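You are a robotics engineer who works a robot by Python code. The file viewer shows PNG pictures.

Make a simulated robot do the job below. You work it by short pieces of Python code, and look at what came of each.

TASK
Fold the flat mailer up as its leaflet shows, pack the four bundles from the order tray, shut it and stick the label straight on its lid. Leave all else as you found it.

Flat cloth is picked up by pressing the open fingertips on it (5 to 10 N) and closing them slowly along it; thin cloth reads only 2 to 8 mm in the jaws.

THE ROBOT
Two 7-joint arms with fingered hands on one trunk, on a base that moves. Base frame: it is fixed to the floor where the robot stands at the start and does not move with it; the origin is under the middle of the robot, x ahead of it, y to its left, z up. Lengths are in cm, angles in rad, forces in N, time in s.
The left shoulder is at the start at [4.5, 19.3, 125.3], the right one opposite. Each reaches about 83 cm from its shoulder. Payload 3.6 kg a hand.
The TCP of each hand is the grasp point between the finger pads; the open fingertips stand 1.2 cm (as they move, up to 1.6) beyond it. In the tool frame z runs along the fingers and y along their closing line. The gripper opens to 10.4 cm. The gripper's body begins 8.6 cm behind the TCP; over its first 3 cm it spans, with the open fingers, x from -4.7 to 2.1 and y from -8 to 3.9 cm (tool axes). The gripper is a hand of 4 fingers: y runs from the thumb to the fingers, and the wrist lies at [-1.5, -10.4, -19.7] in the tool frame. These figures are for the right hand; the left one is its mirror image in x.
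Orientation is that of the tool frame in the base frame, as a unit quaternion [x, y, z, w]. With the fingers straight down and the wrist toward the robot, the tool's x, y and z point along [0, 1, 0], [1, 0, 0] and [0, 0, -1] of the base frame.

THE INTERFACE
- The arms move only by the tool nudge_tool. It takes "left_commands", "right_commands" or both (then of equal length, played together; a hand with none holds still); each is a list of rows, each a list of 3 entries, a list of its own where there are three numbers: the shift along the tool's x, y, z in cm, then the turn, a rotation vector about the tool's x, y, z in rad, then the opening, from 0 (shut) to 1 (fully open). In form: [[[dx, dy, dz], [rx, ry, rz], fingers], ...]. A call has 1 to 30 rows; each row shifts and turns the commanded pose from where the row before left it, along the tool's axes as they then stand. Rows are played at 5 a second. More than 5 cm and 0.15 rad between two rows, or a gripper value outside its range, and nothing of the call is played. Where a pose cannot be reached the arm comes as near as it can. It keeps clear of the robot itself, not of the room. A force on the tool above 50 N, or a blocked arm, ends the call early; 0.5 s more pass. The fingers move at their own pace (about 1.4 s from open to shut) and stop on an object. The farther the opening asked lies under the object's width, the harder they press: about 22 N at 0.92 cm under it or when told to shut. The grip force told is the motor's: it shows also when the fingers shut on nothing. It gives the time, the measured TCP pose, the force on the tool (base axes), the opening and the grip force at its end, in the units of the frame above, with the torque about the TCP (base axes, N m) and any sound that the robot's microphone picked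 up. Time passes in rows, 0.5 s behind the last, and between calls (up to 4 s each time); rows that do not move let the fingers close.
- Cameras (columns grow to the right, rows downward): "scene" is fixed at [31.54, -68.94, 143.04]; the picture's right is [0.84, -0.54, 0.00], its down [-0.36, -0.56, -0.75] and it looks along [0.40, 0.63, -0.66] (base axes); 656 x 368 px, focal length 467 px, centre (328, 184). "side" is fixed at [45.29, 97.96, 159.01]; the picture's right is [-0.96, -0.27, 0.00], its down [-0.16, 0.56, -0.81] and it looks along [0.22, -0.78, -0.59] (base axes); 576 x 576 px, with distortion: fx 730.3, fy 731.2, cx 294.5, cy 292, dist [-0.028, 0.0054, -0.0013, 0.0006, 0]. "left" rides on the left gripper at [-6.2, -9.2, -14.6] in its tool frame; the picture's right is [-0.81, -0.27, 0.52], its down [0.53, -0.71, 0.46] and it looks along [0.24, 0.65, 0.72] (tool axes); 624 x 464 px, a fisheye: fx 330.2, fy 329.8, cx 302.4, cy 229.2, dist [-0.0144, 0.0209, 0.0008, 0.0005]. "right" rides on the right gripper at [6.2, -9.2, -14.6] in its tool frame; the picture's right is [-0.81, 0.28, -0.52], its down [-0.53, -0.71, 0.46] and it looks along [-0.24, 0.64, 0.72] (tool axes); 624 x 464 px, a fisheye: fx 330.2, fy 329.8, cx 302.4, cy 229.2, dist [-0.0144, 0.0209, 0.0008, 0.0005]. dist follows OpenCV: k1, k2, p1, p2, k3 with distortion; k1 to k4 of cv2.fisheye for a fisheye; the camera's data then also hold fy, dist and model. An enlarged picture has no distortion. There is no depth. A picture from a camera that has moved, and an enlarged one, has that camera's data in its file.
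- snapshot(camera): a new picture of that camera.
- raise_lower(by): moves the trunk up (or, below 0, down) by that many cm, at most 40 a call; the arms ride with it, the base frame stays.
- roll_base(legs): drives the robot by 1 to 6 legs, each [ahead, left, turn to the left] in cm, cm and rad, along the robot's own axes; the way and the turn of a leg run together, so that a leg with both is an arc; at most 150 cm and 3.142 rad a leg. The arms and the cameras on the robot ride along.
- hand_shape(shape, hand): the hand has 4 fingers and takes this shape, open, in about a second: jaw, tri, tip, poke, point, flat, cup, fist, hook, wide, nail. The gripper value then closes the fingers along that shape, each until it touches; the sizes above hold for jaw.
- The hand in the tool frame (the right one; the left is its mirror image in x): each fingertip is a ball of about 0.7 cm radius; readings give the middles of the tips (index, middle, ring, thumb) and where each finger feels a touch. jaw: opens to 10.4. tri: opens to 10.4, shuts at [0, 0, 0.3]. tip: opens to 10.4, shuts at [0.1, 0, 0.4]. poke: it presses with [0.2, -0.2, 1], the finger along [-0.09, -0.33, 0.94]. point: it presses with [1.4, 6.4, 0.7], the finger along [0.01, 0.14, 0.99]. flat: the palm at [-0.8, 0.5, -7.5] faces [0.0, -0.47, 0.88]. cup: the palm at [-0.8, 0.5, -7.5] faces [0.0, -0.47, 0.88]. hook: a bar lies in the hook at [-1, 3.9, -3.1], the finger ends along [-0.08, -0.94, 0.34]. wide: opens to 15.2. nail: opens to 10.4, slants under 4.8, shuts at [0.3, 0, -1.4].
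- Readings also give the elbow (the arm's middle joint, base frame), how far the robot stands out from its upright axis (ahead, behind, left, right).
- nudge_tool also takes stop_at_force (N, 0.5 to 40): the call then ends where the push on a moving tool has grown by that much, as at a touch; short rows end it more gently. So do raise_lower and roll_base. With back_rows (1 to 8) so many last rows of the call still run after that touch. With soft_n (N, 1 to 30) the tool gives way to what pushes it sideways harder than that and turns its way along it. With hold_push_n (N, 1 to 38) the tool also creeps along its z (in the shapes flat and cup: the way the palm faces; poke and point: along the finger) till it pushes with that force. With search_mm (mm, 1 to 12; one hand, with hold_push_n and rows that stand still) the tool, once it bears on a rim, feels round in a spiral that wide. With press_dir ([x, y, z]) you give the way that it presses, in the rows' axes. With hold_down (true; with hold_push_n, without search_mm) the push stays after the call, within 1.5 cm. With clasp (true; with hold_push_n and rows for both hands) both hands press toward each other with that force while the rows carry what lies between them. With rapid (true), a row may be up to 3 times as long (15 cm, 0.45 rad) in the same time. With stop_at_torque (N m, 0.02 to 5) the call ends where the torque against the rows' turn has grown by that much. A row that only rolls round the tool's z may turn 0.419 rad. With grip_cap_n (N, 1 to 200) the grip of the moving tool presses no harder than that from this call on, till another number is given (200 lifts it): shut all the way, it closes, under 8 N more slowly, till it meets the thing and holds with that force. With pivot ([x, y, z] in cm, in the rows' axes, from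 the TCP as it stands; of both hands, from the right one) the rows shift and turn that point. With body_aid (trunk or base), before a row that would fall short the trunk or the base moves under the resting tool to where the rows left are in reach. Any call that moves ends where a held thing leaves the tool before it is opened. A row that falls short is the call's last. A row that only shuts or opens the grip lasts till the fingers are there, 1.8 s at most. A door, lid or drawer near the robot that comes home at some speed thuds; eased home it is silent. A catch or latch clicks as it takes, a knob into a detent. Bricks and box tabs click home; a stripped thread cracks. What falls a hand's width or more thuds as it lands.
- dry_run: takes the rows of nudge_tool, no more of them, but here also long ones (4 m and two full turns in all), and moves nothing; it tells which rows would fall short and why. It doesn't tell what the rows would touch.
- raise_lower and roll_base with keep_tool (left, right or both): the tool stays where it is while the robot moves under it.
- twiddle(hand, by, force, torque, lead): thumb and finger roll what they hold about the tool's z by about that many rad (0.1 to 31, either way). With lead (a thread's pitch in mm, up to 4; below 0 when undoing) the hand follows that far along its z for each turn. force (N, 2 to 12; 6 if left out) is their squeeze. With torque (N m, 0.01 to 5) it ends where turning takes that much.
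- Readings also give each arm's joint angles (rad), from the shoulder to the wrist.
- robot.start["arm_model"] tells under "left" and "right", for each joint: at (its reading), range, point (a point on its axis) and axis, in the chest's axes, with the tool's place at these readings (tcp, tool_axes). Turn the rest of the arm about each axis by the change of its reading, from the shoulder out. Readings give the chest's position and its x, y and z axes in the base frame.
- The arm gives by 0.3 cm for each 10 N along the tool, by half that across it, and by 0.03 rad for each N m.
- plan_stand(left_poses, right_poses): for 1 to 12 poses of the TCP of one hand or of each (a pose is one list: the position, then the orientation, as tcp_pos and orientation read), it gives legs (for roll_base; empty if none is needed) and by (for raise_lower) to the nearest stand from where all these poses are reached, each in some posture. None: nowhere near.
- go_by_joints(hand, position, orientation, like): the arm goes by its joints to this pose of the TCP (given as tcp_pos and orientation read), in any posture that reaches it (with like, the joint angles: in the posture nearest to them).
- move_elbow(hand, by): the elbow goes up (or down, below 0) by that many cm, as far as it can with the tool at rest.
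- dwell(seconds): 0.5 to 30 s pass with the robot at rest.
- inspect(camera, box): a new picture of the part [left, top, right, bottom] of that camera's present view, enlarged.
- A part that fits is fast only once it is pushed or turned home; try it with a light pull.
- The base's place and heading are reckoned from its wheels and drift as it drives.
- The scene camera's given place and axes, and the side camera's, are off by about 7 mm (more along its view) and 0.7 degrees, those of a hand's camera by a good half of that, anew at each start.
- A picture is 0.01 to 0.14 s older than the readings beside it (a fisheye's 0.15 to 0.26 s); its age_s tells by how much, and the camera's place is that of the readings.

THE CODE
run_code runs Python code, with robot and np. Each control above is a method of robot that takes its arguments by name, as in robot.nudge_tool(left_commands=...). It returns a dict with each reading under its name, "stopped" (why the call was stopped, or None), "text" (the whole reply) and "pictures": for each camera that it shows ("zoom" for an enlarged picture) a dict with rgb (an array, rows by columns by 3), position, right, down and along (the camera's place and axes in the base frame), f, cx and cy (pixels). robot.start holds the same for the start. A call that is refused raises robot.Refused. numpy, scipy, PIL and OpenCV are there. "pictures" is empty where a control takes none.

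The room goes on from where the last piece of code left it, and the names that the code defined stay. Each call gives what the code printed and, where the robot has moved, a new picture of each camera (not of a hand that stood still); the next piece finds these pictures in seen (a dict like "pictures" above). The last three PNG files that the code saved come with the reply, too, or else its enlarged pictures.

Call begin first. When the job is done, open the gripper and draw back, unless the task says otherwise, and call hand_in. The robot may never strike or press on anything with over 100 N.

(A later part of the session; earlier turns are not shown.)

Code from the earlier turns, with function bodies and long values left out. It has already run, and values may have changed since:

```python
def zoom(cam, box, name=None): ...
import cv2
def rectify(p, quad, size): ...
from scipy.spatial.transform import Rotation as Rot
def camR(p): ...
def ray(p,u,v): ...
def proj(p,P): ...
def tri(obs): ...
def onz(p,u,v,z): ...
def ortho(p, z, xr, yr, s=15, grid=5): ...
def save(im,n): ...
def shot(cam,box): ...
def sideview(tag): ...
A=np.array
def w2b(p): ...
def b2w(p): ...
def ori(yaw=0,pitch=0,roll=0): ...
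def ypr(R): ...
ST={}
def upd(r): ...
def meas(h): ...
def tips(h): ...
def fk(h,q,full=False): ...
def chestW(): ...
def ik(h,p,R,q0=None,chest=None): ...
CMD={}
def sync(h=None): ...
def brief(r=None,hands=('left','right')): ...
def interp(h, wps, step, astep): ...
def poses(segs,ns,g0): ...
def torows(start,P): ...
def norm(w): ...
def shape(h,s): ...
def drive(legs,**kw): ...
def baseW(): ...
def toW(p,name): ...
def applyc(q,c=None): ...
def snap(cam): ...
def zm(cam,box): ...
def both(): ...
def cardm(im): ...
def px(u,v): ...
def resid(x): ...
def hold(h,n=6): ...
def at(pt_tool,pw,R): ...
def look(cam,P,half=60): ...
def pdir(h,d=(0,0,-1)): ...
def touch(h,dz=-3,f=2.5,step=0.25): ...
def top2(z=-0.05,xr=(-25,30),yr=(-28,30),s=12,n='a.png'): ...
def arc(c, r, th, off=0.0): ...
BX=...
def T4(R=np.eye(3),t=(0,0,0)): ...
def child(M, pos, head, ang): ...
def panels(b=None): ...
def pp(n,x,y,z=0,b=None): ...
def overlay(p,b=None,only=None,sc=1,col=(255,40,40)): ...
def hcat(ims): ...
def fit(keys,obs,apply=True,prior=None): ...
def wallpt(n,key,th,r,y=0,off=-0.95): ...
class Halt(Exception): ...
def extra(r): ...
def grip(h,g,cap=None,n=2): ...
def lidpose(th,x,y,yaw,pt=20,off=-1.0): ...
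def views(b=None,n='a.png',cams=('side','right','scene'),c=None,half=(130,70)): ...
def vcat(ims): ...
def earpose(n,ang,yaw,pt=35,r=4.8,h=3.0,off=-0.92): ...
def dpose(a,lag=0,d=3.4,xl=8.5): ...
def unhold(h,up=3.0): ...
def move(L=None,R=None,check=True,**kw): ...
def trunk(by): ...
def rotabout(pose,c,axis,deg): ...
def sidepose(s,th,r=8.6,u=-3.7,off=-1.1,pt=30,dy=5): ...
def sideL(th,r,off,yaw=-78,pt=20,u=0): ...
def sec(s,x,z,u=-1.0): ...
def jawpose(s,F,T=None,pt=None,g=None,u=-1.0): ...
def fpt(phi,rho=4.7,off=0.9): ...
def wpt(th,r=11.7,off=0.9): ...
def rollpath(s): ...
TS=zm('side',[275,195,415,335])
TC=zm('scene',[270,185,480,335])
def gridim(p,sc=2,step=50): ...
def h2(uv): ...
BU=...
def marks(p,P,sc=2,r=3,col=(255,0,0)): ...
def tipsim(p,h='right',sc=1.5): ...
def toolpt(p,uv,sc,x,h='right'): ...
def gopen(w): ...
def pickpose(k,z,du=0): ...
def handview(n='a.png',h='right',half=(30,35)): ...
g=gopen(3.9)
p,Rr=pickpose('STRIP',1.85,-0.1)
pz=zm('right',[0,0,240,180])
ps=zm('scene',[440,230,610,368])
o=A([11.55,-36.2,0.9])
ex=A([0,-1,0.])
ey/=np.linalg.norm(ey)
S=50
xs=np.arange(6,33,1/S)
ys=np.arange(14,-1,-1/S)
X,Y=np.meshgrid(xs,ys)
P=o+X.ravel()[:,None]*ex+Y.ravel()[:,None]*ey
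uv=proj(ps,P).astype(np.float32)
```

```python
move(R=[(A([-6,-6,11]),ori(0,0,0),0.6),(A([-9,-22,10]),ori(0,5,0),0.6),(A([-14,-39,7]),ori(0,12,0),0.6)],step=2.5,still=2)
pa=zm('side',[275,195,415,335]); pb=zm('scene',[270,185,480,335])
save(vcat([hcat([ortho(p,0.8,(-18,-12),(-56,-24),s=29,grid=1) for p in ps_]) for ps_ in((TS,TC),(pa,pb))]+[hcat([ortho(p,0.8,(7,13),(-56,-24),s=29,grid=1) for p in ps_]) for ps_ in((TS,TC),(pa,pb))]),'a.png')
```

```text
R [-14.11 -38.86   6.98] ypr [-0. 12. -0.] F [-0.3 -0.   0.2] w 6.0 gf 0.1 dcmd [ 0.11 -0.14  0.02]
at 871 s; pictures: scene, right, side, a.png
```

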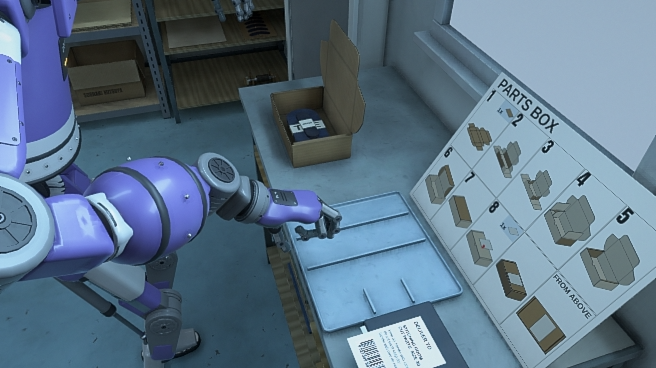

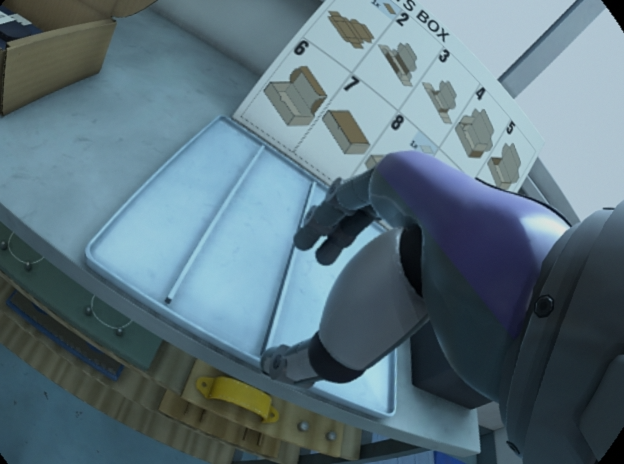

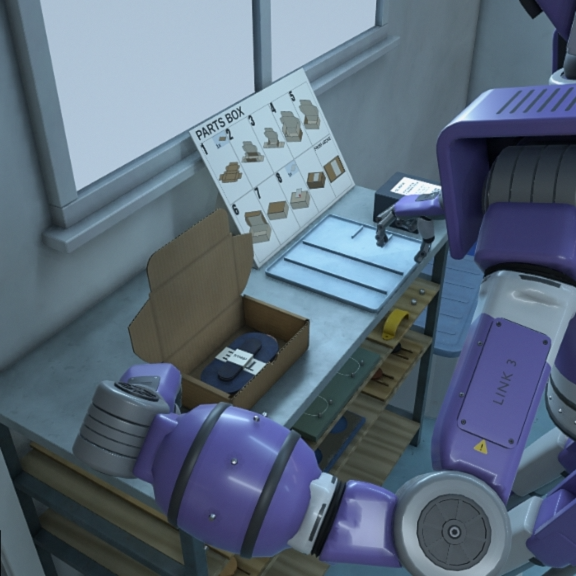

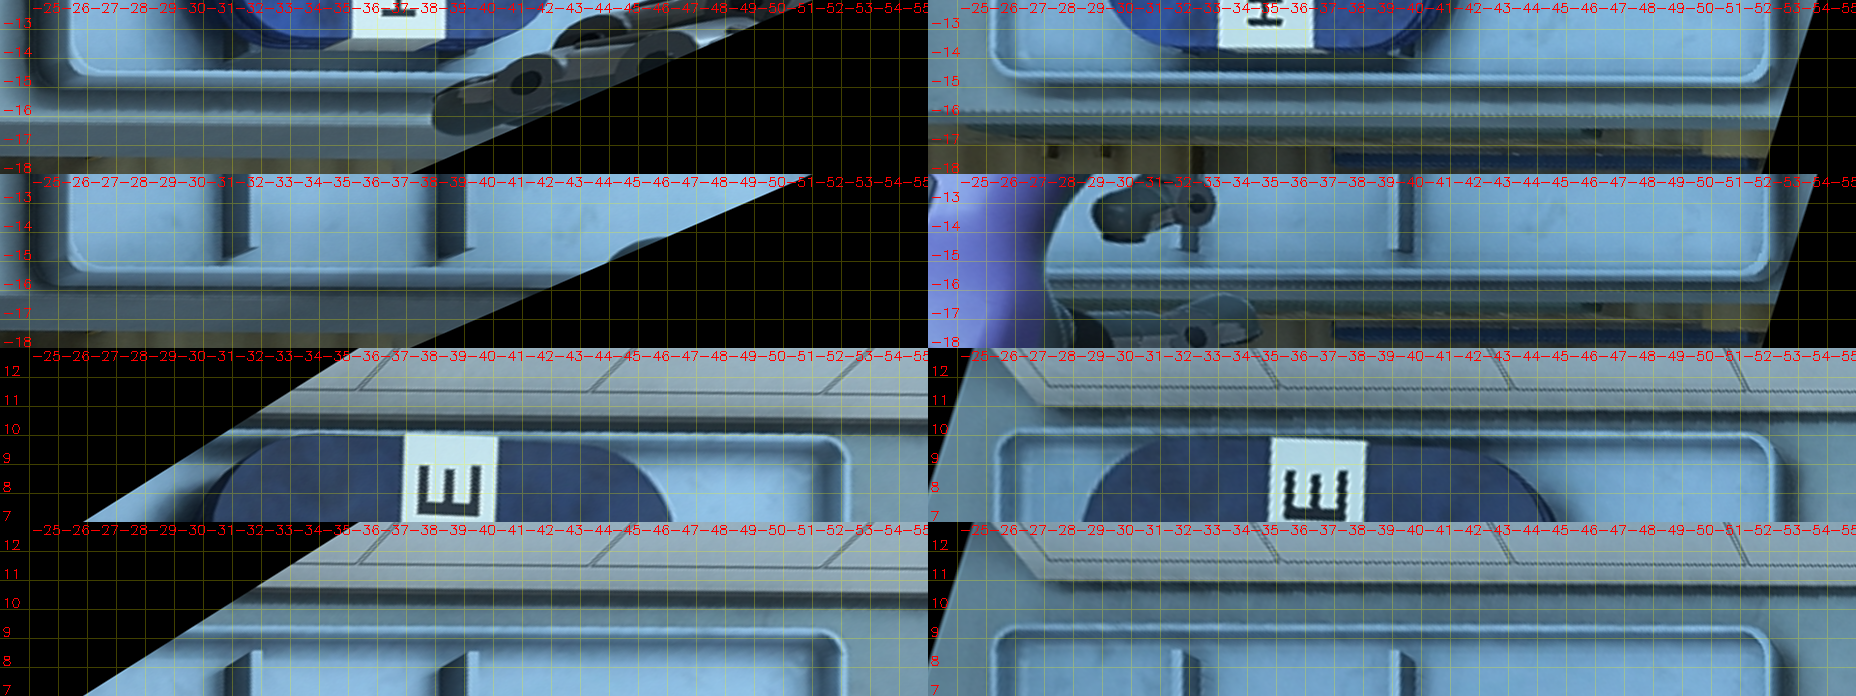

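```python
Rr=ori(0,12,0); TH_=A(ST['right_fingertips'][3])
f=lambda u,z: (at(TH_,[u,-39.3,z],Rr),Rr)
move(R=[f(-17.3,3),f(-17.3,0.7)],step=1,still=2,stop_at_force=2)
print(tips('right'))
move(R=f(-15.7,0.7),step=0.2,still=2,stop_at_force=4)
print(tips('right'))
move(R=[f(-17,0.9),f(-16,9)],step=1,still=1)
pa=zm('side',[275,195,415,335]); pb=zm('scene',[270,185,480,335])
save(vcat([hcat([ortho(p,0.8,(7,13),(-56,-24),s=29,grid=1) for p in ps_]) for ps_ in((TS,TC),(pa,pb))]),'a.png')
```

```text
R [-13.77 -39.18   1.83] ypr [-0. 12. -0.] F [ 0.1 -0.3  0.1] w 6.0 gf 0.1 dcmd [ 0.19 -0.08 -0.01] 
[[ -9.92 -38.35   2.24]
 [-10.05 -40.13   2.14]
 [-15.59 -41.75   7.1 ]
 [-17.49 -39.2    0.72]]
R [-12.01 -39.08   1.9 ] ypr [-0. 12.  0.] F [-0.7 -0.   0.2] w 6.37 gf 0.0 dcmd [ 0.03 -0.18 -0.08] {'touch': [None, None, None, [-0.02, -3.22, 0.53]]}
[[ -8.16 -38.25   2.33]
 [ -8.29 -40.02   2.21]
 [-13.84 -41.71   7.14]
 [-15.73 -39.11   0.78]]
R [-12.21 -39.34  10.23] ypr [-0. 12.  0.] F [-0.4 -0.2 -0.1] w 6.25 gf 0.0 dcmd [-0.07  0.08 -0.11]
at 879 s; pictures: scene, right, side, a.png
```

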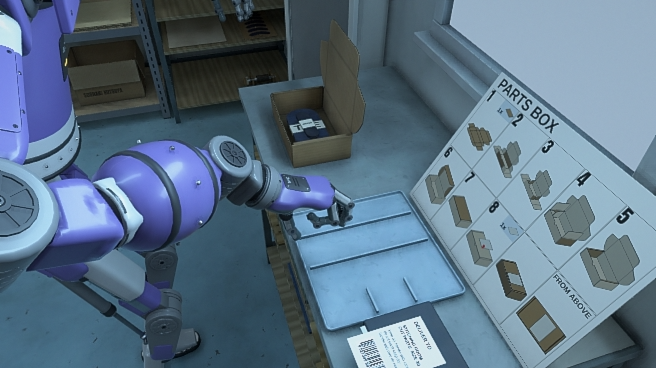

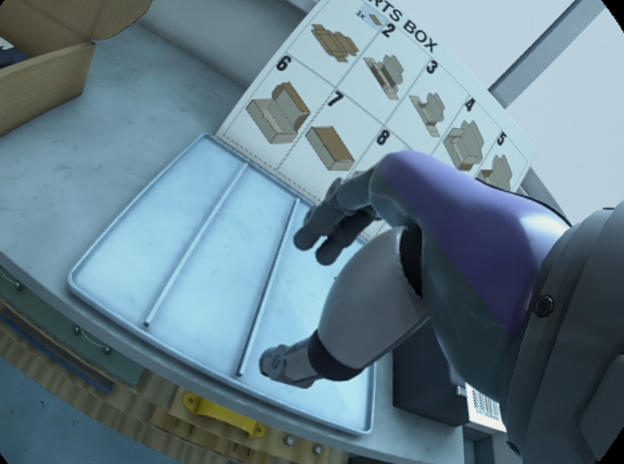

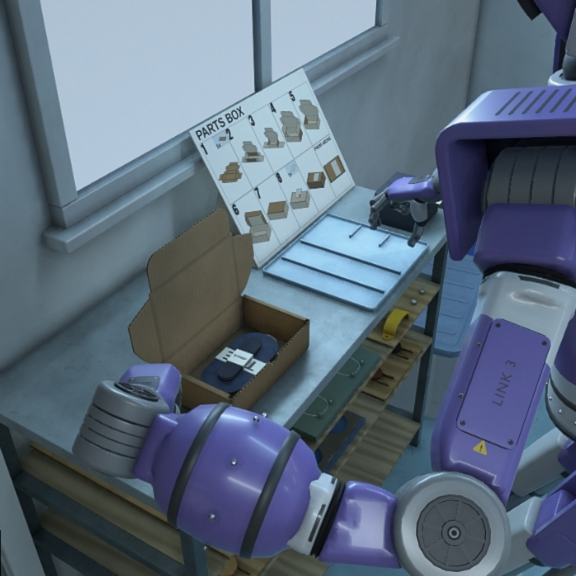

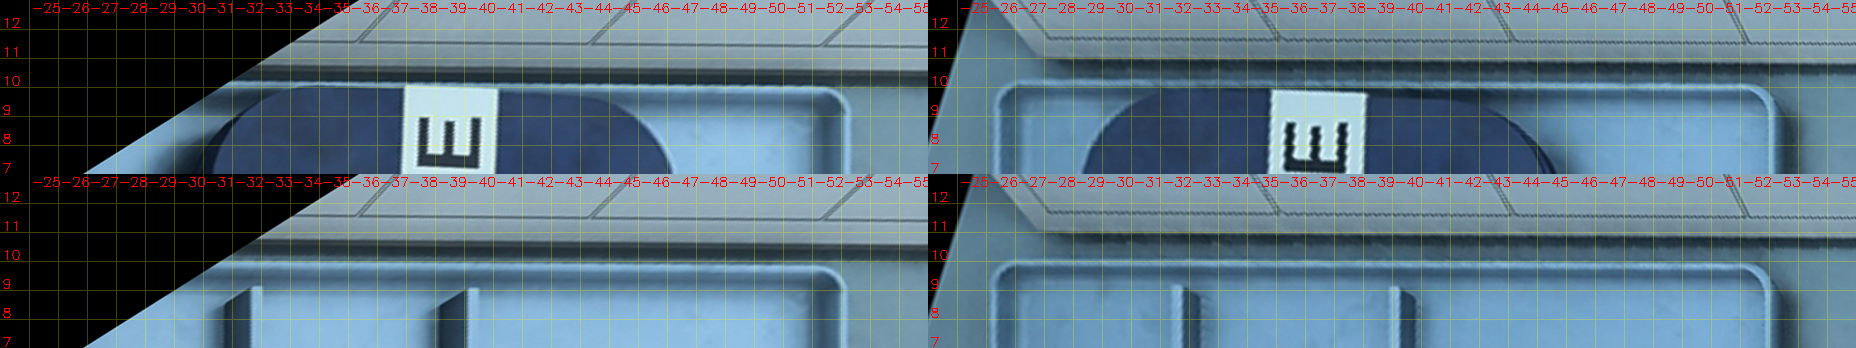

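```python
move(R=(A([-10,-36,14]),ori(20,20,0),0.6),step=2,still=1)
shape('right','jaw'); grip('right',0.5,n=2)
bw=baseW()[0]; d=A([-47.5,0])-bw
drive([[float(d[0]),float(d[1]),0.0]])
print(baseW(),chestW()[0]); brief()
views(BX,cams=('side','right','left','scene'),c=pp('base',0,0,10),half=(125,70))
```

```text
R [-10.04 -36.2   14.06] ypr [20. 20.  0.] F [-0.1  0.1  0.5] w 6.25 gf 0.1 dcmd [ 0.04  0.2  -0.06] 
R [-10.06 -36.19  14.04] ypr [20. 20.  0.] F [-0.1  0.  -0.2] w 5.23 gf 0.0 dcmd [ 0.06  0.19 -0.04] 
[35.98, 24.09, -0.27] None
(array([-47. ,  -0.3]), -0.003500000000000003) [-45.03   0.19  50.45]
L [-10.38  39.16  19.12] ypr [-55.  15.  -0.] F [ 0.1 -0.3  0.3] w 6.28 gf 0.0 dcmd [0. 0. 0.] 
R [ -6.13 -26.9   14.1 ] ypr [20. 20.  0.] F [ 0.8  1.3 -0.5] w 5.22 gf 0.0 dcmd [0. 0. 0.]
at 884 s; pictures: scene, right, left, side, a.png
```

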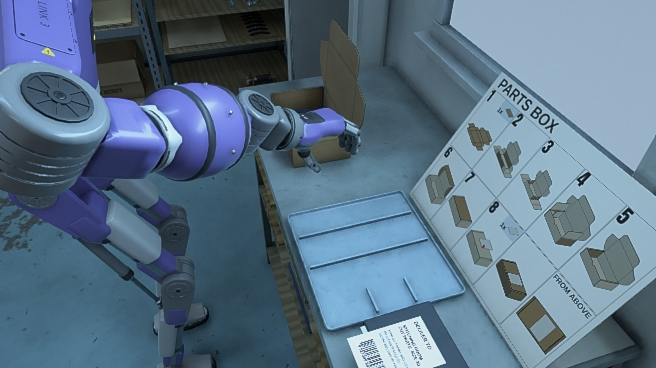

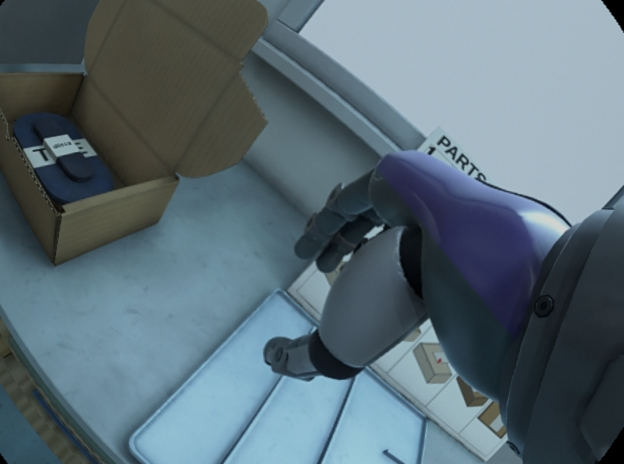

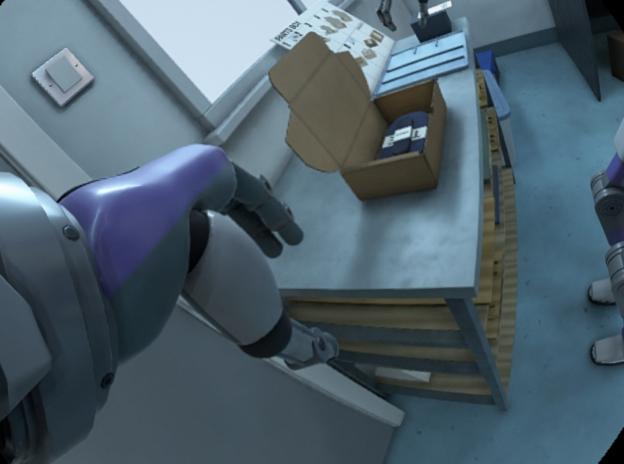

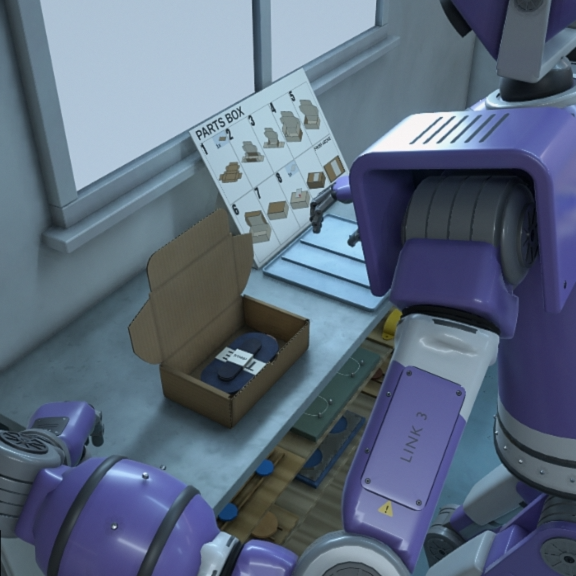

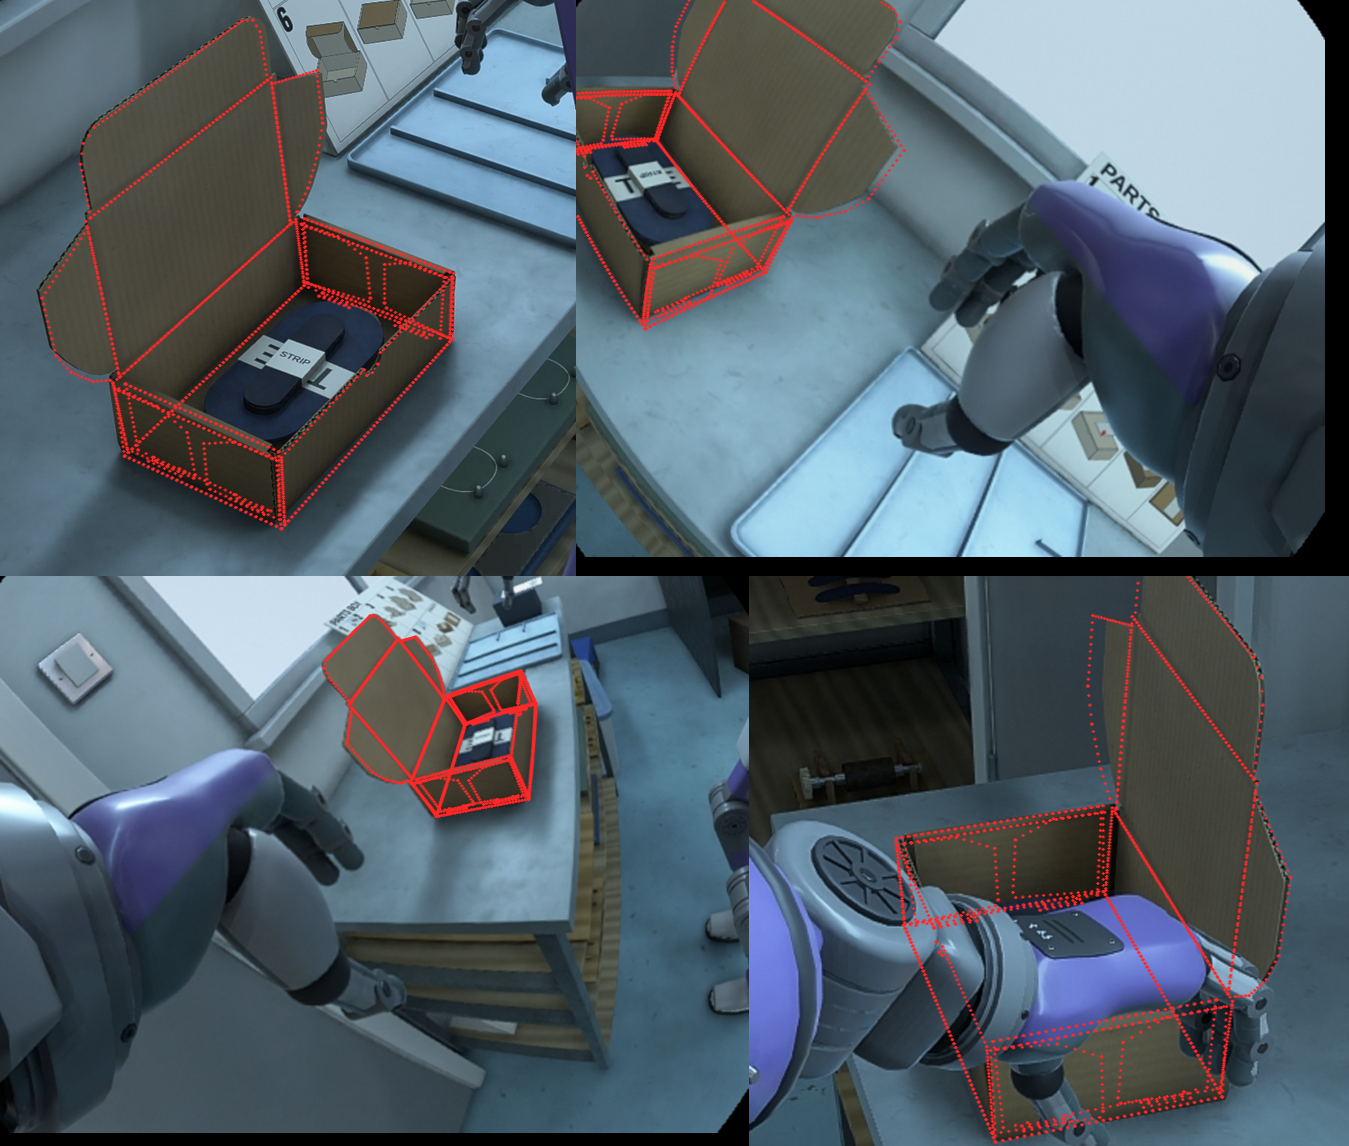

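```python
BX.update(yaw=-1.0,dL=1,dR=1,u=-2.95)
def frame(y,z):
    y=A(y,float); z=A(z,float); z/=np.linalg.norm(z); y=y-z*(y@z); y/=np.linalg.norm(y); return np.stack([np.cross(y,z),y,z],1)
def holdpose(s,u=-3.0,z=4.4):
    sg=1 if s=='L' else -1
    return pp('base',u,sg*10.98,z),ori(BX['yaw']-sg*90,0,0)
def tuckpose(th,lid=0,lead=0,r=3.3,v=-3.0,back=0):
    b={'tuck':th,'lid':lid}; M=panels({'tuck':th+lead,'lid':lid})['tuck'][0]
    Rr=frame(-M[:3,2],-M[:3,0]); return at((0,0,0.35),pp('tuck',r,v,0,b),Rr)-Rr[:,2]*back,Rr
def dustpose(s,th,lead=0,r=3.1,xl=9.0,tilt=15,back=0,lid=None):
    n='d'+s; sg=1 if s=='L' else -1; bb={} if lid is None else {'lid':lid}
    M=panels({n:th+lead,**bb})[n][0]; up=panels(bb)['lid'][0][:3,0]; t=np.radians(tilt)
    Rr=frame(-M[:3,2],-M[:3,0]*np.cos(t)-up*np.sin(t))
    return at((0,0,0.35),pp(n,r,-sg*xl,0,{n:th,**bb}),Rr)-Rr[:,2]*back,Rr
def chk(h,ws,q0=None,chest=None,n=4):
    q=A(ST[h+'_joint angles']) if q0 is None else q0; prev=None
    for w in ws:
        if prev is not None:
            rv=Rot.from_matrix(prev[1].T@w[1]).as_rotvec()
            for t in np.arange(1,n)/n: q,e,pts=ik(h,prev[0]+t*(w[0]-prev[0]),prev[1]@Rot.from_rotvec(rv*t).as_matrix(),q,chest)
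        q,e,pts=ik(h,w[0],w[1],q,chest); prev=w
        print(w[0].round(1),ypr(w[1]).round(0),'q',q.round(2),'e%.2f'%e,'elb',pts[3].round(0),'wr',pts[5].round(0))
    return q
tk=[tuckpose(0,back=7),tuckpose(0),tuckpose(20,-4,5),tuckpose(45,-9,10),tuckpose(70,-14,12),tuckpose(90,-16,16)]
chk('right',[meas('right')]+tk)
dr=[dustpose('R',0,back=7),dustpose('R',0),dustpose('R',25,10),dustpose('R',50,12),dustpose('R',75,12),dustpose('R',95,10)]
chk('right',[meas('right')]+dr)
chk('left',[meas('left'),holdpose('L',z=12),holdpose('L')])
```

```text
[ -6.1 -26.9  14.1] [20. 20.  0.] q [ 0.23  1.39 -0.59  2.15 -0.06 -0.37  1.26] e0.00 elb [-42. -49.  42.] wr [-21. -34.  29.]
[ 6.  -3.3 29.5] [-1. -4.  0.] q [ 1.38  0.32 -0.91  1.75  0.59 -1.81  0.96] e0.00 elb [-16. -27.  37.] wr [-3. -5. 50.]
[ 5.4 -3.2 22.5] [-1. -4.  0.] q [ 1.26  0.35 -0.97  1.75  0.5  -1.68  0.99] e0.00 elb [-18. -28.  33.] wr [-3. -5. 43.]
[ 5.3 -3.2 22.4] [-1. 16.  0.] q [ 1.14  0.45 -1.1   1.98  0.09 -1.54  1.15] e0.00 elb [-21. -30.  31.] wr [-10.  -4.  38.]
[ 5.2 -3.2 21.7] [-1. 42. -0.] q [ 0.99  0.5  -1.28  2.01 -0.55 -1.37  1.4 ] e0.00 elb [-25. -32.  28.] wr [-16.  -4.  30.]
[ 5.3 -3.2 20.5] [-1. 63.  0.] q [ 0.92  0.48 -1.42  1.78 -1.12 -1.34  1.76] e0.00 elb [-27. -31.  26.] wr [-17.  -4.  20.]
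[ 5.2 -3.2 19.3] [-1. 85.  0.] q [ 0.91  0.34 -1.54  1.35 -1.55 -1.53  2.13] e0.00 elb [-26. -27.  25.] wr [-15.  -4.  10.]
[ -6.1 -26.9  14.1] [20. 20.  0.] q [ 0.23  1.39 -0.59  2.15 -0.06 -0.37  1.26] e0.00 elb [-42. -49.  42.] wr [-21. -34.  29.]
[  4.7 -20.7  17. ] [-1. -5. 75.] q [ 1.4   1.02 -1.83  1.29  0.49  0.68  2.19] e0.00 elb [-27. -44.  40.] wr [ -6. -40.  21.]
[  4.7 -13.9  15.2] [-1. -5. 75.] q [ 1.31  0.93 -1.74  1.37  0.58  0.52  2.05] e0.00 elb [-26. -42.  38.] wr [ -6. -33.  20.]
[  3.2 -13.5  15.3] [-36.  -4.  72.] q [ 0.2   0.45 -0.26  1.88  0.21 -0.35  1.64] e0.00 elb [-44. -32.  21.] wr [-16. -23.  20.]
[  2.  -12.6  15.4] [-63.  -2.  71.] q [ 0.04 -0.31 -0.01  1.97 -0.49 -0.4   1.59] e0.00 elb [-49. -10.  20.] wr [-20. -12.  21.]
[  1.4 -11.2  15.4] [-88.  -0.  71.] q [ 0.1  -0.38 -0.25  1.78 -1.55 -0.85  2.58] e0.00 elb [-46.  -7.  21.] wr [-18.  -1.  21.]
[  1.3 -10.1  15.4] [-106.    1.   71.] q [ 0.31 -0.38 -0.39  1.49 -1.65 -1.37  2.8 ] e0.00 elb [-41.  -7.  21.] wr [-14.   5.  20.]
[-10.4  39.2  19.1] [-55.  15.  -0.] q [ 0.05  0.88  0.51  1.7   1.75 -1.4  -1.15] e0.00 elb [-45.  44.  31.] wr [-18.  53.  35.]
[-5.8 10.9 11.8] [-91.  -0.   0.] q [ 0.71  0.51 -0.44  1.75  1.2  -1.55 -1.01] e0.00 elb [-30.  33.  25.] wr [-4. 21. 32.]
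[-5.8 10.9  4.2] [-91.  -0.   0.] q [ 0.65  0.46 -0.48  1.56  1.15 -1.4  -1.18] e0.00 elb [-31.  32.  24.] wr [-4. 21. 24.]
at 884 s; pictures: none, as the robot has not moved
```

```python
hp=holdpose('L')
move(L=[(A([-7,22,15]),ori(-75,8,0),0.35),(hp[0]+[0,0,7],hp[1],0.35)],step=2.2,still=2)
move(L=(hp[0],hp[1],0.35),step=0.8,still=2,stop_at_force=3)
grip('left',0,cap=22,n=4)
move(L=(CMD['left'][0]+[0,0,-0.25],None),step=0.15,still=3,keep=True)
print(np.round(ST['left_joint angles'],2))
ap=[(A([-5,-22,24]),ori(10,10,0),0.35),(A([0,-8,31]),ori(0,0,0),0.35)]
move(R=ap+tk,dry=True)
views(BX,cams=('side','left','scene'),c=pp('base',0,0,10),half=(125,70))
```

```text
L [-5.82 10.7  11.24] ypr [-91.  -0.  -0.] F [ 0.1 -0.3  0. ] w 3.56 gf 0.1 dcmd [ 0.07  0.23 -0.02] 
L [-5.77 10.8   4.02] ypr [-91.   0.  -0.] F [ 0.2  0.  -0.7] w 3.56 gf 0.0 dcmd [0.01 0.13 0.2 ] 
L [-5.59 11.05  4.09] ypr [-91.   0.  -0.] F [-0.2 -0.2  0.2] w 0.54 gf 21.8 dcmd [-0.17 -0.12  0.13] {'touch': [[-0.71, 0.54, 0.39], [0.96, 0.32, 0.21], [2.73, 0.29, 0.02], [-0.04, -0.46, 0.32]]}
L [-5.67 10.92  4.02] ypr [-91.   0.  -0.] F [-0.2  0.4 -0. ] w 0.53 gf 21.9 dcmd [-0.09  0.01 -0.05] {'touch': [[-0.72, 0.45, 0.38], [1.01, 0.48, 0.32], [2.7, 0.32, -0.02], [-0.06, -0.52, 0.27]]}
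[ 0.69  0.51 -0.55  1.54  1.21 -1.35 -1.18]
every row is in reach
right fingertips at the last pose, as now bent (base frame): [[86.4, 7.8, 98.9], [85.9, 6.2, 98.9], [85.2, 4.8, 99.0], [85.6, 7.5, 92.3]]
at 895 s; pictures: scene, left, side, a.png
```

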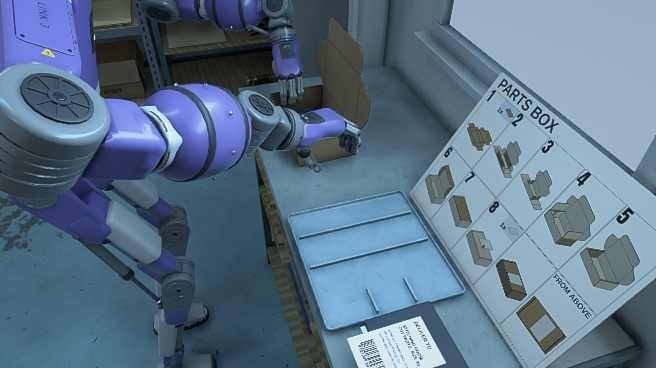

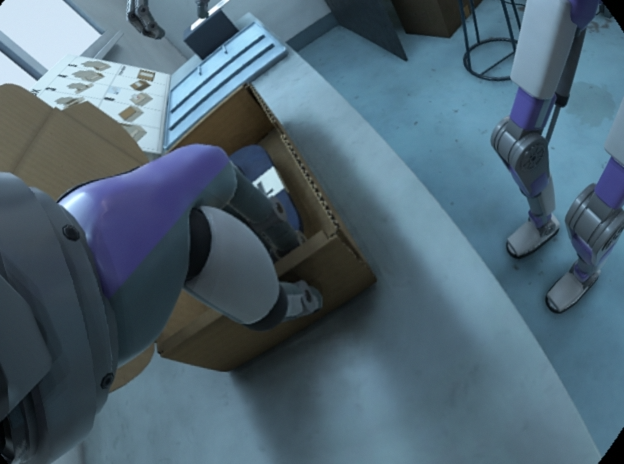

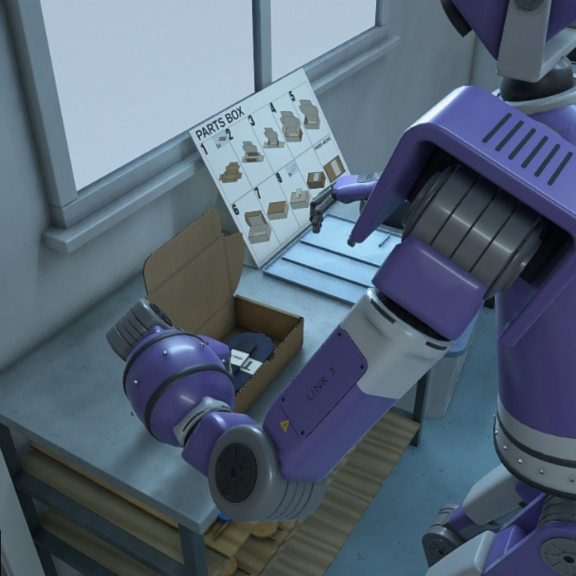

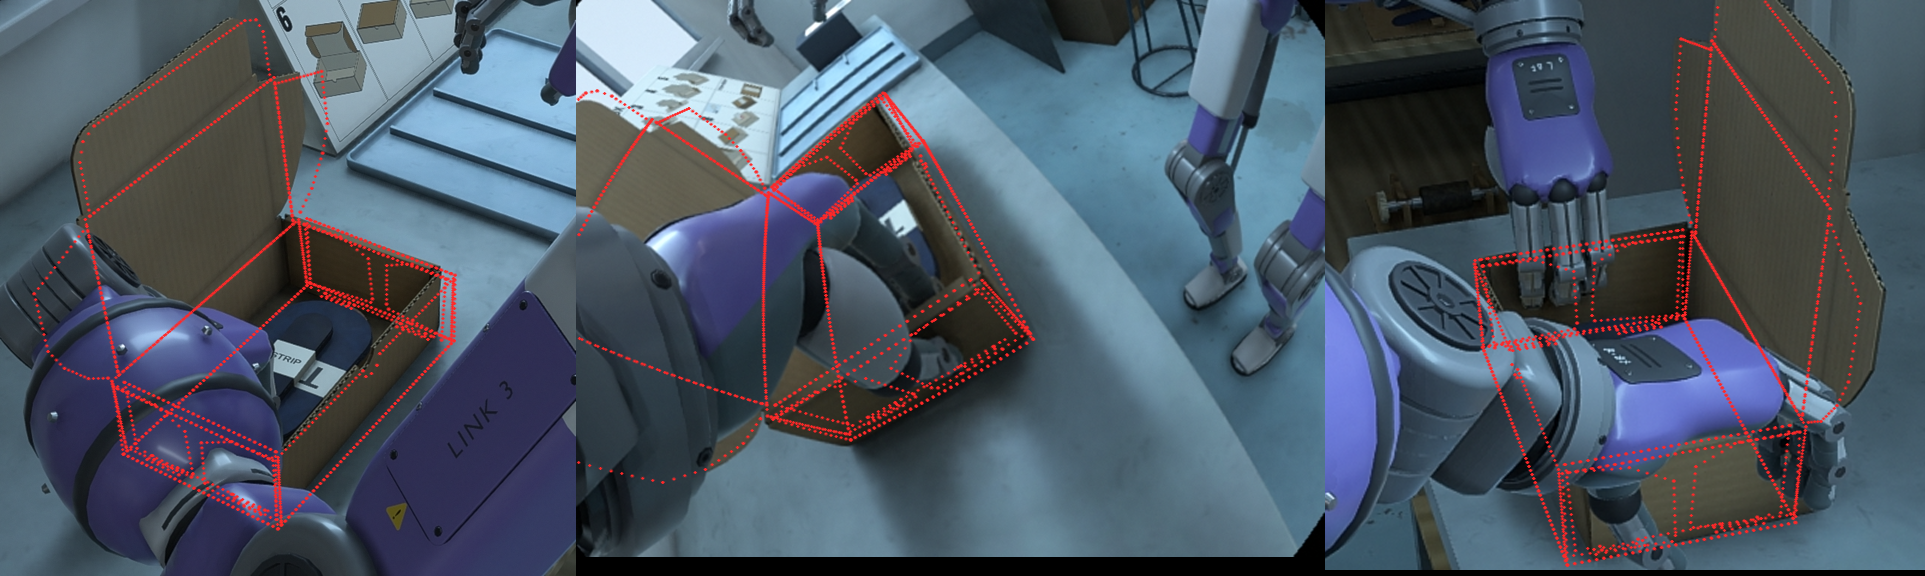

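```python
hold('left',10)
move(R=ap,step=2.2,still=2)
c0=pp('base',-3,10.98,0)
BX['yaw']=2.2; c1=pp('base',-3,10.98,0); BX['u']+=float(c0[0]-c1[0])+0.1; BX['v']+=float(c0[1]-c1[1])
print(BX)
views(BX,cams=('side','right','left','scene'),c=pp('base',0,0,12),half=(125,75))
```

```text
L [-5.72 10.81  3.85] ypr [-92.   0.  -0.] F [-1.4  1.3  8.7] w 0.53 gf 22.0 dcmd [0. 0. 0.] {'touch': [[-0.74, 0.55, 0.28], [0.96, 0.48, 0.3], [2.75, 0.27, 0.01], [-0.06, -0.47, 0.33]]}
R [-0.01 -8.   31.05] ypr [ 0. -0.  0.] F [ 0.  -0.   0.1] w 3.59 gf 0.0 dcmd [ 0.01 -0.   -0.05] 
{'u': -2.238628769774969, 'v': 0.07394151720296768, 'yaw': 2.2, 'z': -0.18, 'F': 89, 'B': 85.5, 'lid': 0, 'tuck': 0, 'dL': 1, 'dR': 1, 'eFL': 88, 'eFR': 85, 'eBL': 88, 'eBR': 89, 'sL': 90, 'sR': 90, 'rL1': 90, 'rL2': 90, 'rR1': 90, 'rR2': 90}
at 900 s; pictures: scene, right, side, a.png
```

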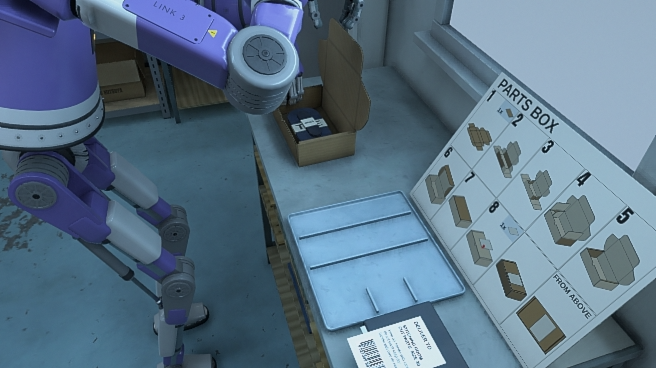

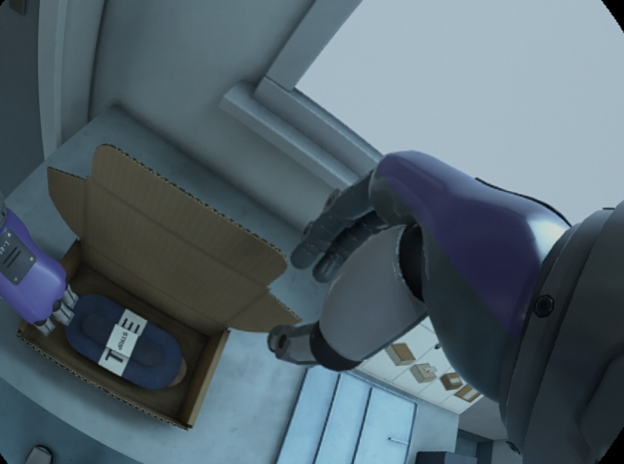

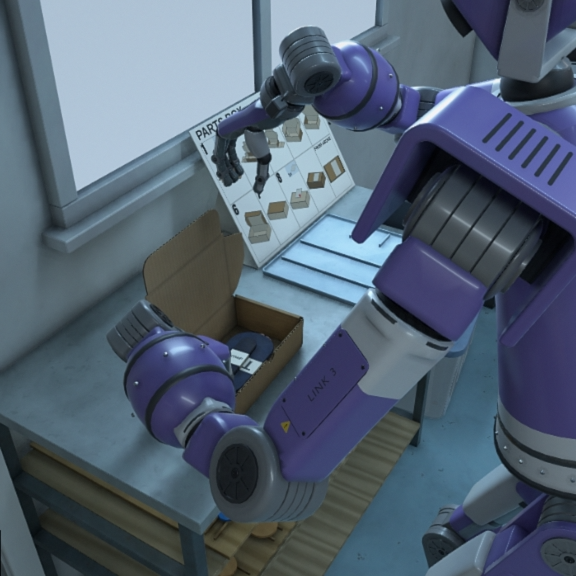

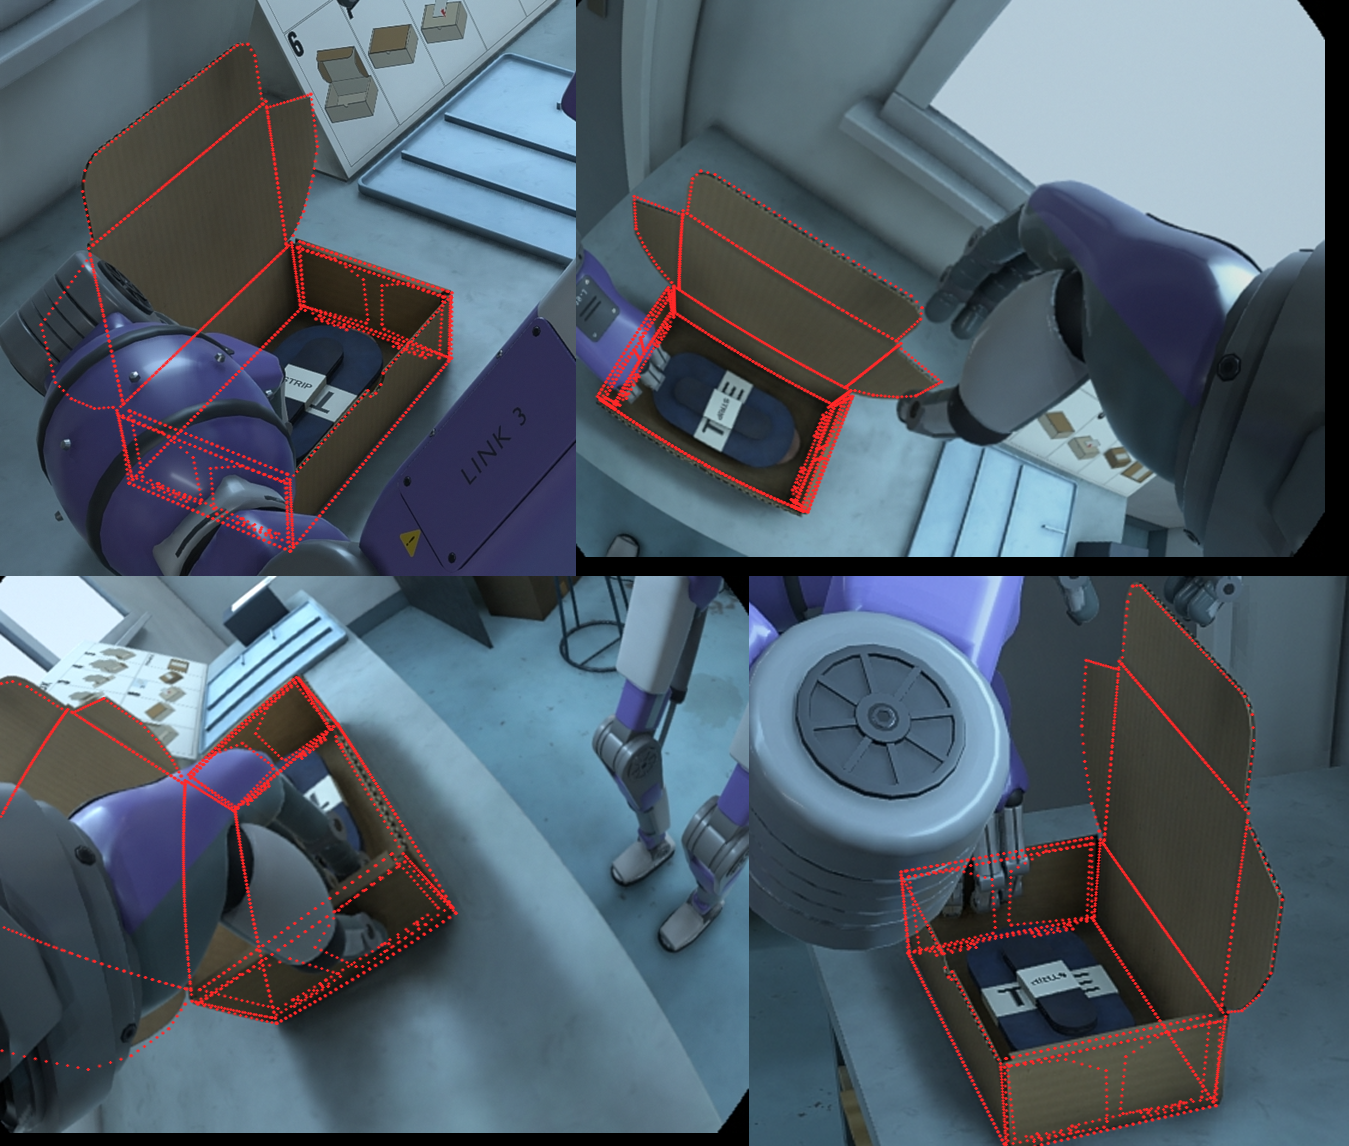

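```python
tk=[tuckpose(0,back=6),tuckpose(0),tuckpose(20,-4,5),tuckpose(45,-9,10),tuckpose(70,-14,12),tuckpose(90,-16,16)]
move(R=tk[0]+(0.35,),step=1.5,still=2)
r=move(R=tk[1]+(0.35,),step=0.7,still=2,stop_at_force=2)
grip('right',0,cap=22,n=4)
r=move(R=tk[2:4],step=0.4,astep=0.05,still=3,stop_at_force=8,keep=True)
brief()
views({'tuck':45,'lid':-9},cams=('side','right','scene'),c=pp('base',0,0,14),half=(125,75))
```

```text
R [ 6.78 -2.72 28.51] ypr [ 2. -4.  0.] F [-0.  -0.  -0.4] w 3.59 gf 0.0 dcmd [0.   0.14 0.02] 
R [ 6.23 -2.61 22.64] ypr [ 2. -4.  0.] F [-0.3  0.  -0.5] w 3.59 gf 0.1 dcmd [ 0.08  0.01 -0.09] 
R [ 6.22 -2.59 22.6 ] ypr [ 2. -4.  0.] F [ 0.2 -0.3  0. ] w 0.0 gf 22.1 dcmd [ 0.09 -0.01 -0.05] {'touch': [[0.74, -0.03, 0.37], [-0.98, 0.02, 0.34], [-2.69, -0.04, -0.08], [0.15, -0.3, 0.23]]}
  >> stopped in row 17 (right hand): the force on the tool changed by as much as was asked; the commanded pose now lies on the row's line, as far along as the tool got
STOPPED: stopped in row 17 (right hand): the force on the tool changed by as much as was asked; the commanded pose now lies on the row's line, as far along as the tool got
R [ 5.92 -2.45 22.39] ypr [ 3. 37.  0.] F [-0.5  1.2  2.8] w 0.02 gf 21.8 dcmd [0. 0. 0.] {'touch': [[0.19, 0.24, 0.2], [-0.88, 0.34, 0.19], [-2.71, 0.33, -0.06], [-0.09, -0.24, 0.44]]}
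STOPPED: stopped in row 17 (right hand): the force on the tool changed by as much as was asked; the commanded pose now lies on the row's line, as far along as the tool got
L [-5.64 10.86  3.79] ypr [-91.   0.   0.] F [-1.7  0.9  9.9] w 0.5 gf 22.0 dcmd [-0.08 -0.05  0.06] {'touch': [[-0.36, 0.5, 0.27], [1.16, 0.39, 0.26], [2.69, 0.25, -0.02], [0.14, -0.54, 0.14]]}
R [ 5.92 -2.45 22.39] ypr [ 3. 37.  0.] F [-0.5  1.2  2.8] w 0.02 gf 21.8 dcmd [0. 0. 0.] {'touch': [[0.19, 0.24, 0.2], [-0.88, 0.34, 0.19], [-2.71, 0.33, -0.06], [-0.09, -0.24, 0.44]]}
at 911 s; pictures: scene, right, side, a.png
```

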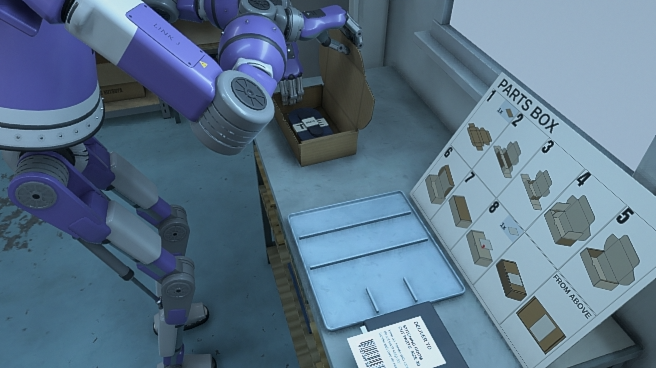

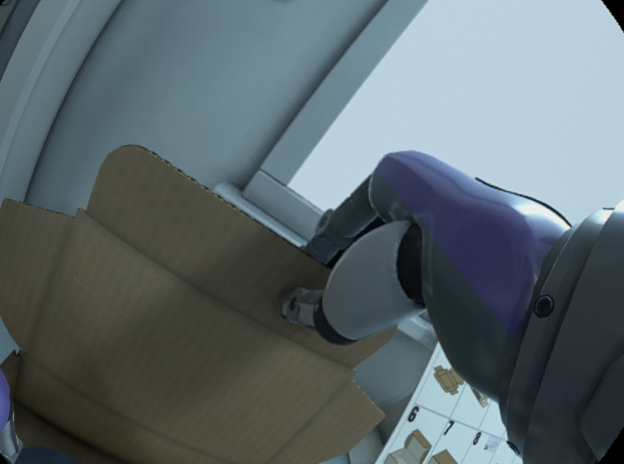

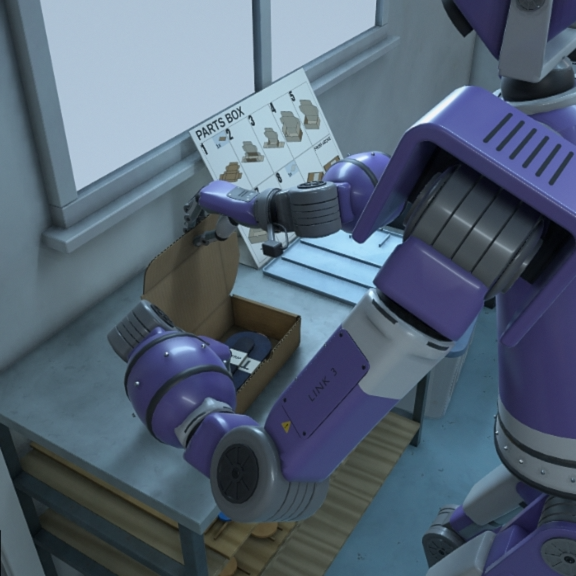

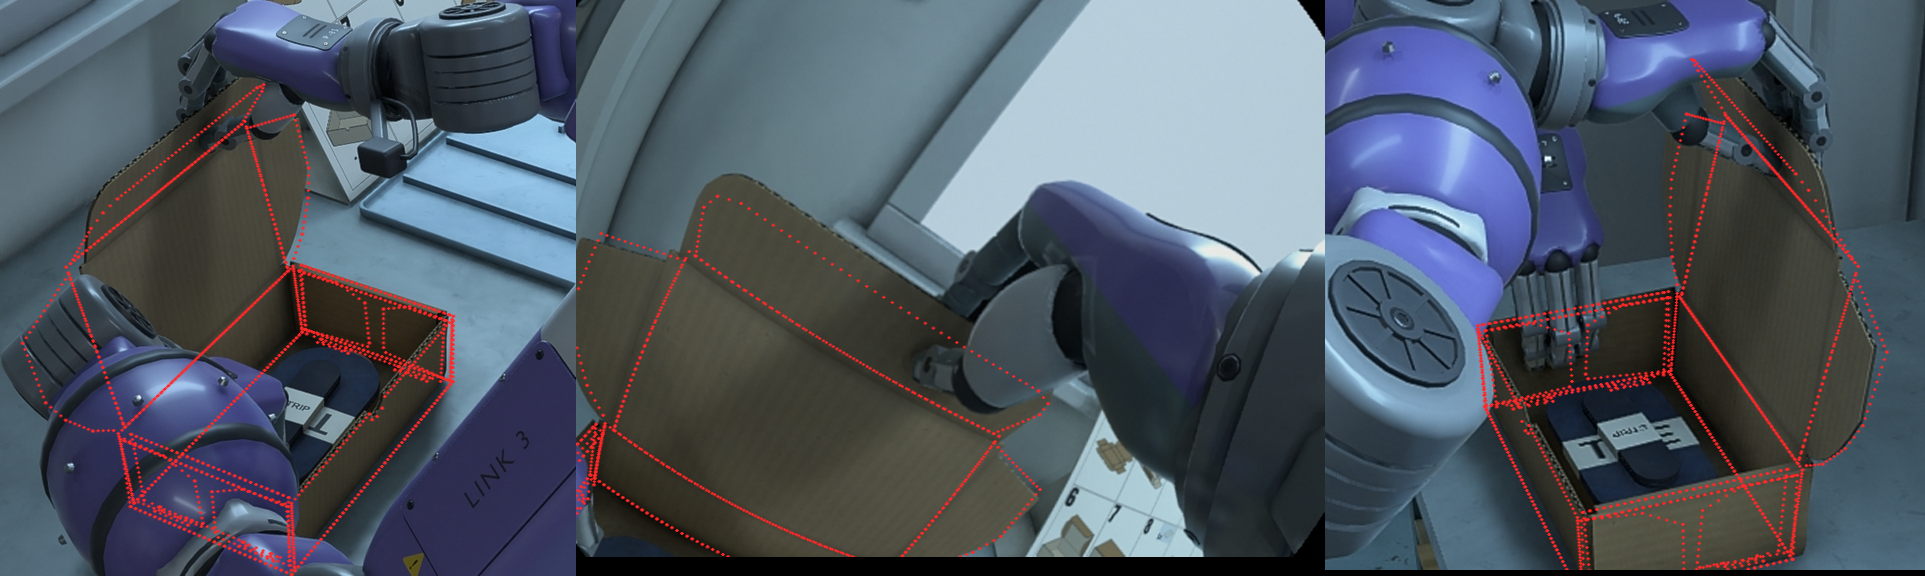

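```python
def setyaw(y,c=(-3,10.98)):
    c0=pp('base',*c,0); BX['yaw']=y; c1=pp('base',*c,0); BX['u']+=float(c0[0]-c1[0]); BX['v']+=float(c0[1]-c1[1])
setyaw(3.2)
v0=(np.linalg.inv(panels()['base'][0])@[*meas('right')[0],1])[1]; print(v0)
r=move(R=[tuckpose(42,-7,16,v=v0),tuckpose(60,-10,16,v=v0)],step=0.3,astep=0.04,still=3,stop_at_force=18,keep=True)
brief()
views({'tuck':60,'lid':-10},cams=('side','right','scene'),c=pp('base',0,0,14),half=(125,75))
```

```text
-3.0227125116927755
R [ 5.67 -2.5  21.3 ] ypr [ 3. 62. -0.] F [-1.1 -0.5  8.7] w 0.01 gf 22.2 dcmd [ 0.14  0.04 -0.28] {'touch': [[0.72, 0.2, 0.36], [-0.89, 0.29, 0.21], [-2.71, 0.33, -0.1], [0.07, -0.07, 0.38]]}
L [-5.6  10.85  3.78] ypr [-91.   0.   0.] F [-1.9  0.5  9.9] w 0.49 gf 21.9 dcmd [-0.11 -0.04  0.07] {'touch': [[-0.39, 0.47, 0.34], [1.09, 0.41, 0.26], [2.73, 0.22, -0.07], [0.15, -0.51, 0.2]]}
R [ 5.67 -2.5  21.3 ] ypr [ 3. 62. -0.] F [-1.1 -0.5  8.7] w 0.01 gf 22.2 dcmd [ 0.14  0.04 -0.28] {'touch': [[0.72, 0.2, 0.36], [-0.89, 0.29, 0.21], [-2.71, 0.33, -0.1], [0.07, -0.07, 0.38]]}
at 915 s; pictures: scene, right, side, a.png
```

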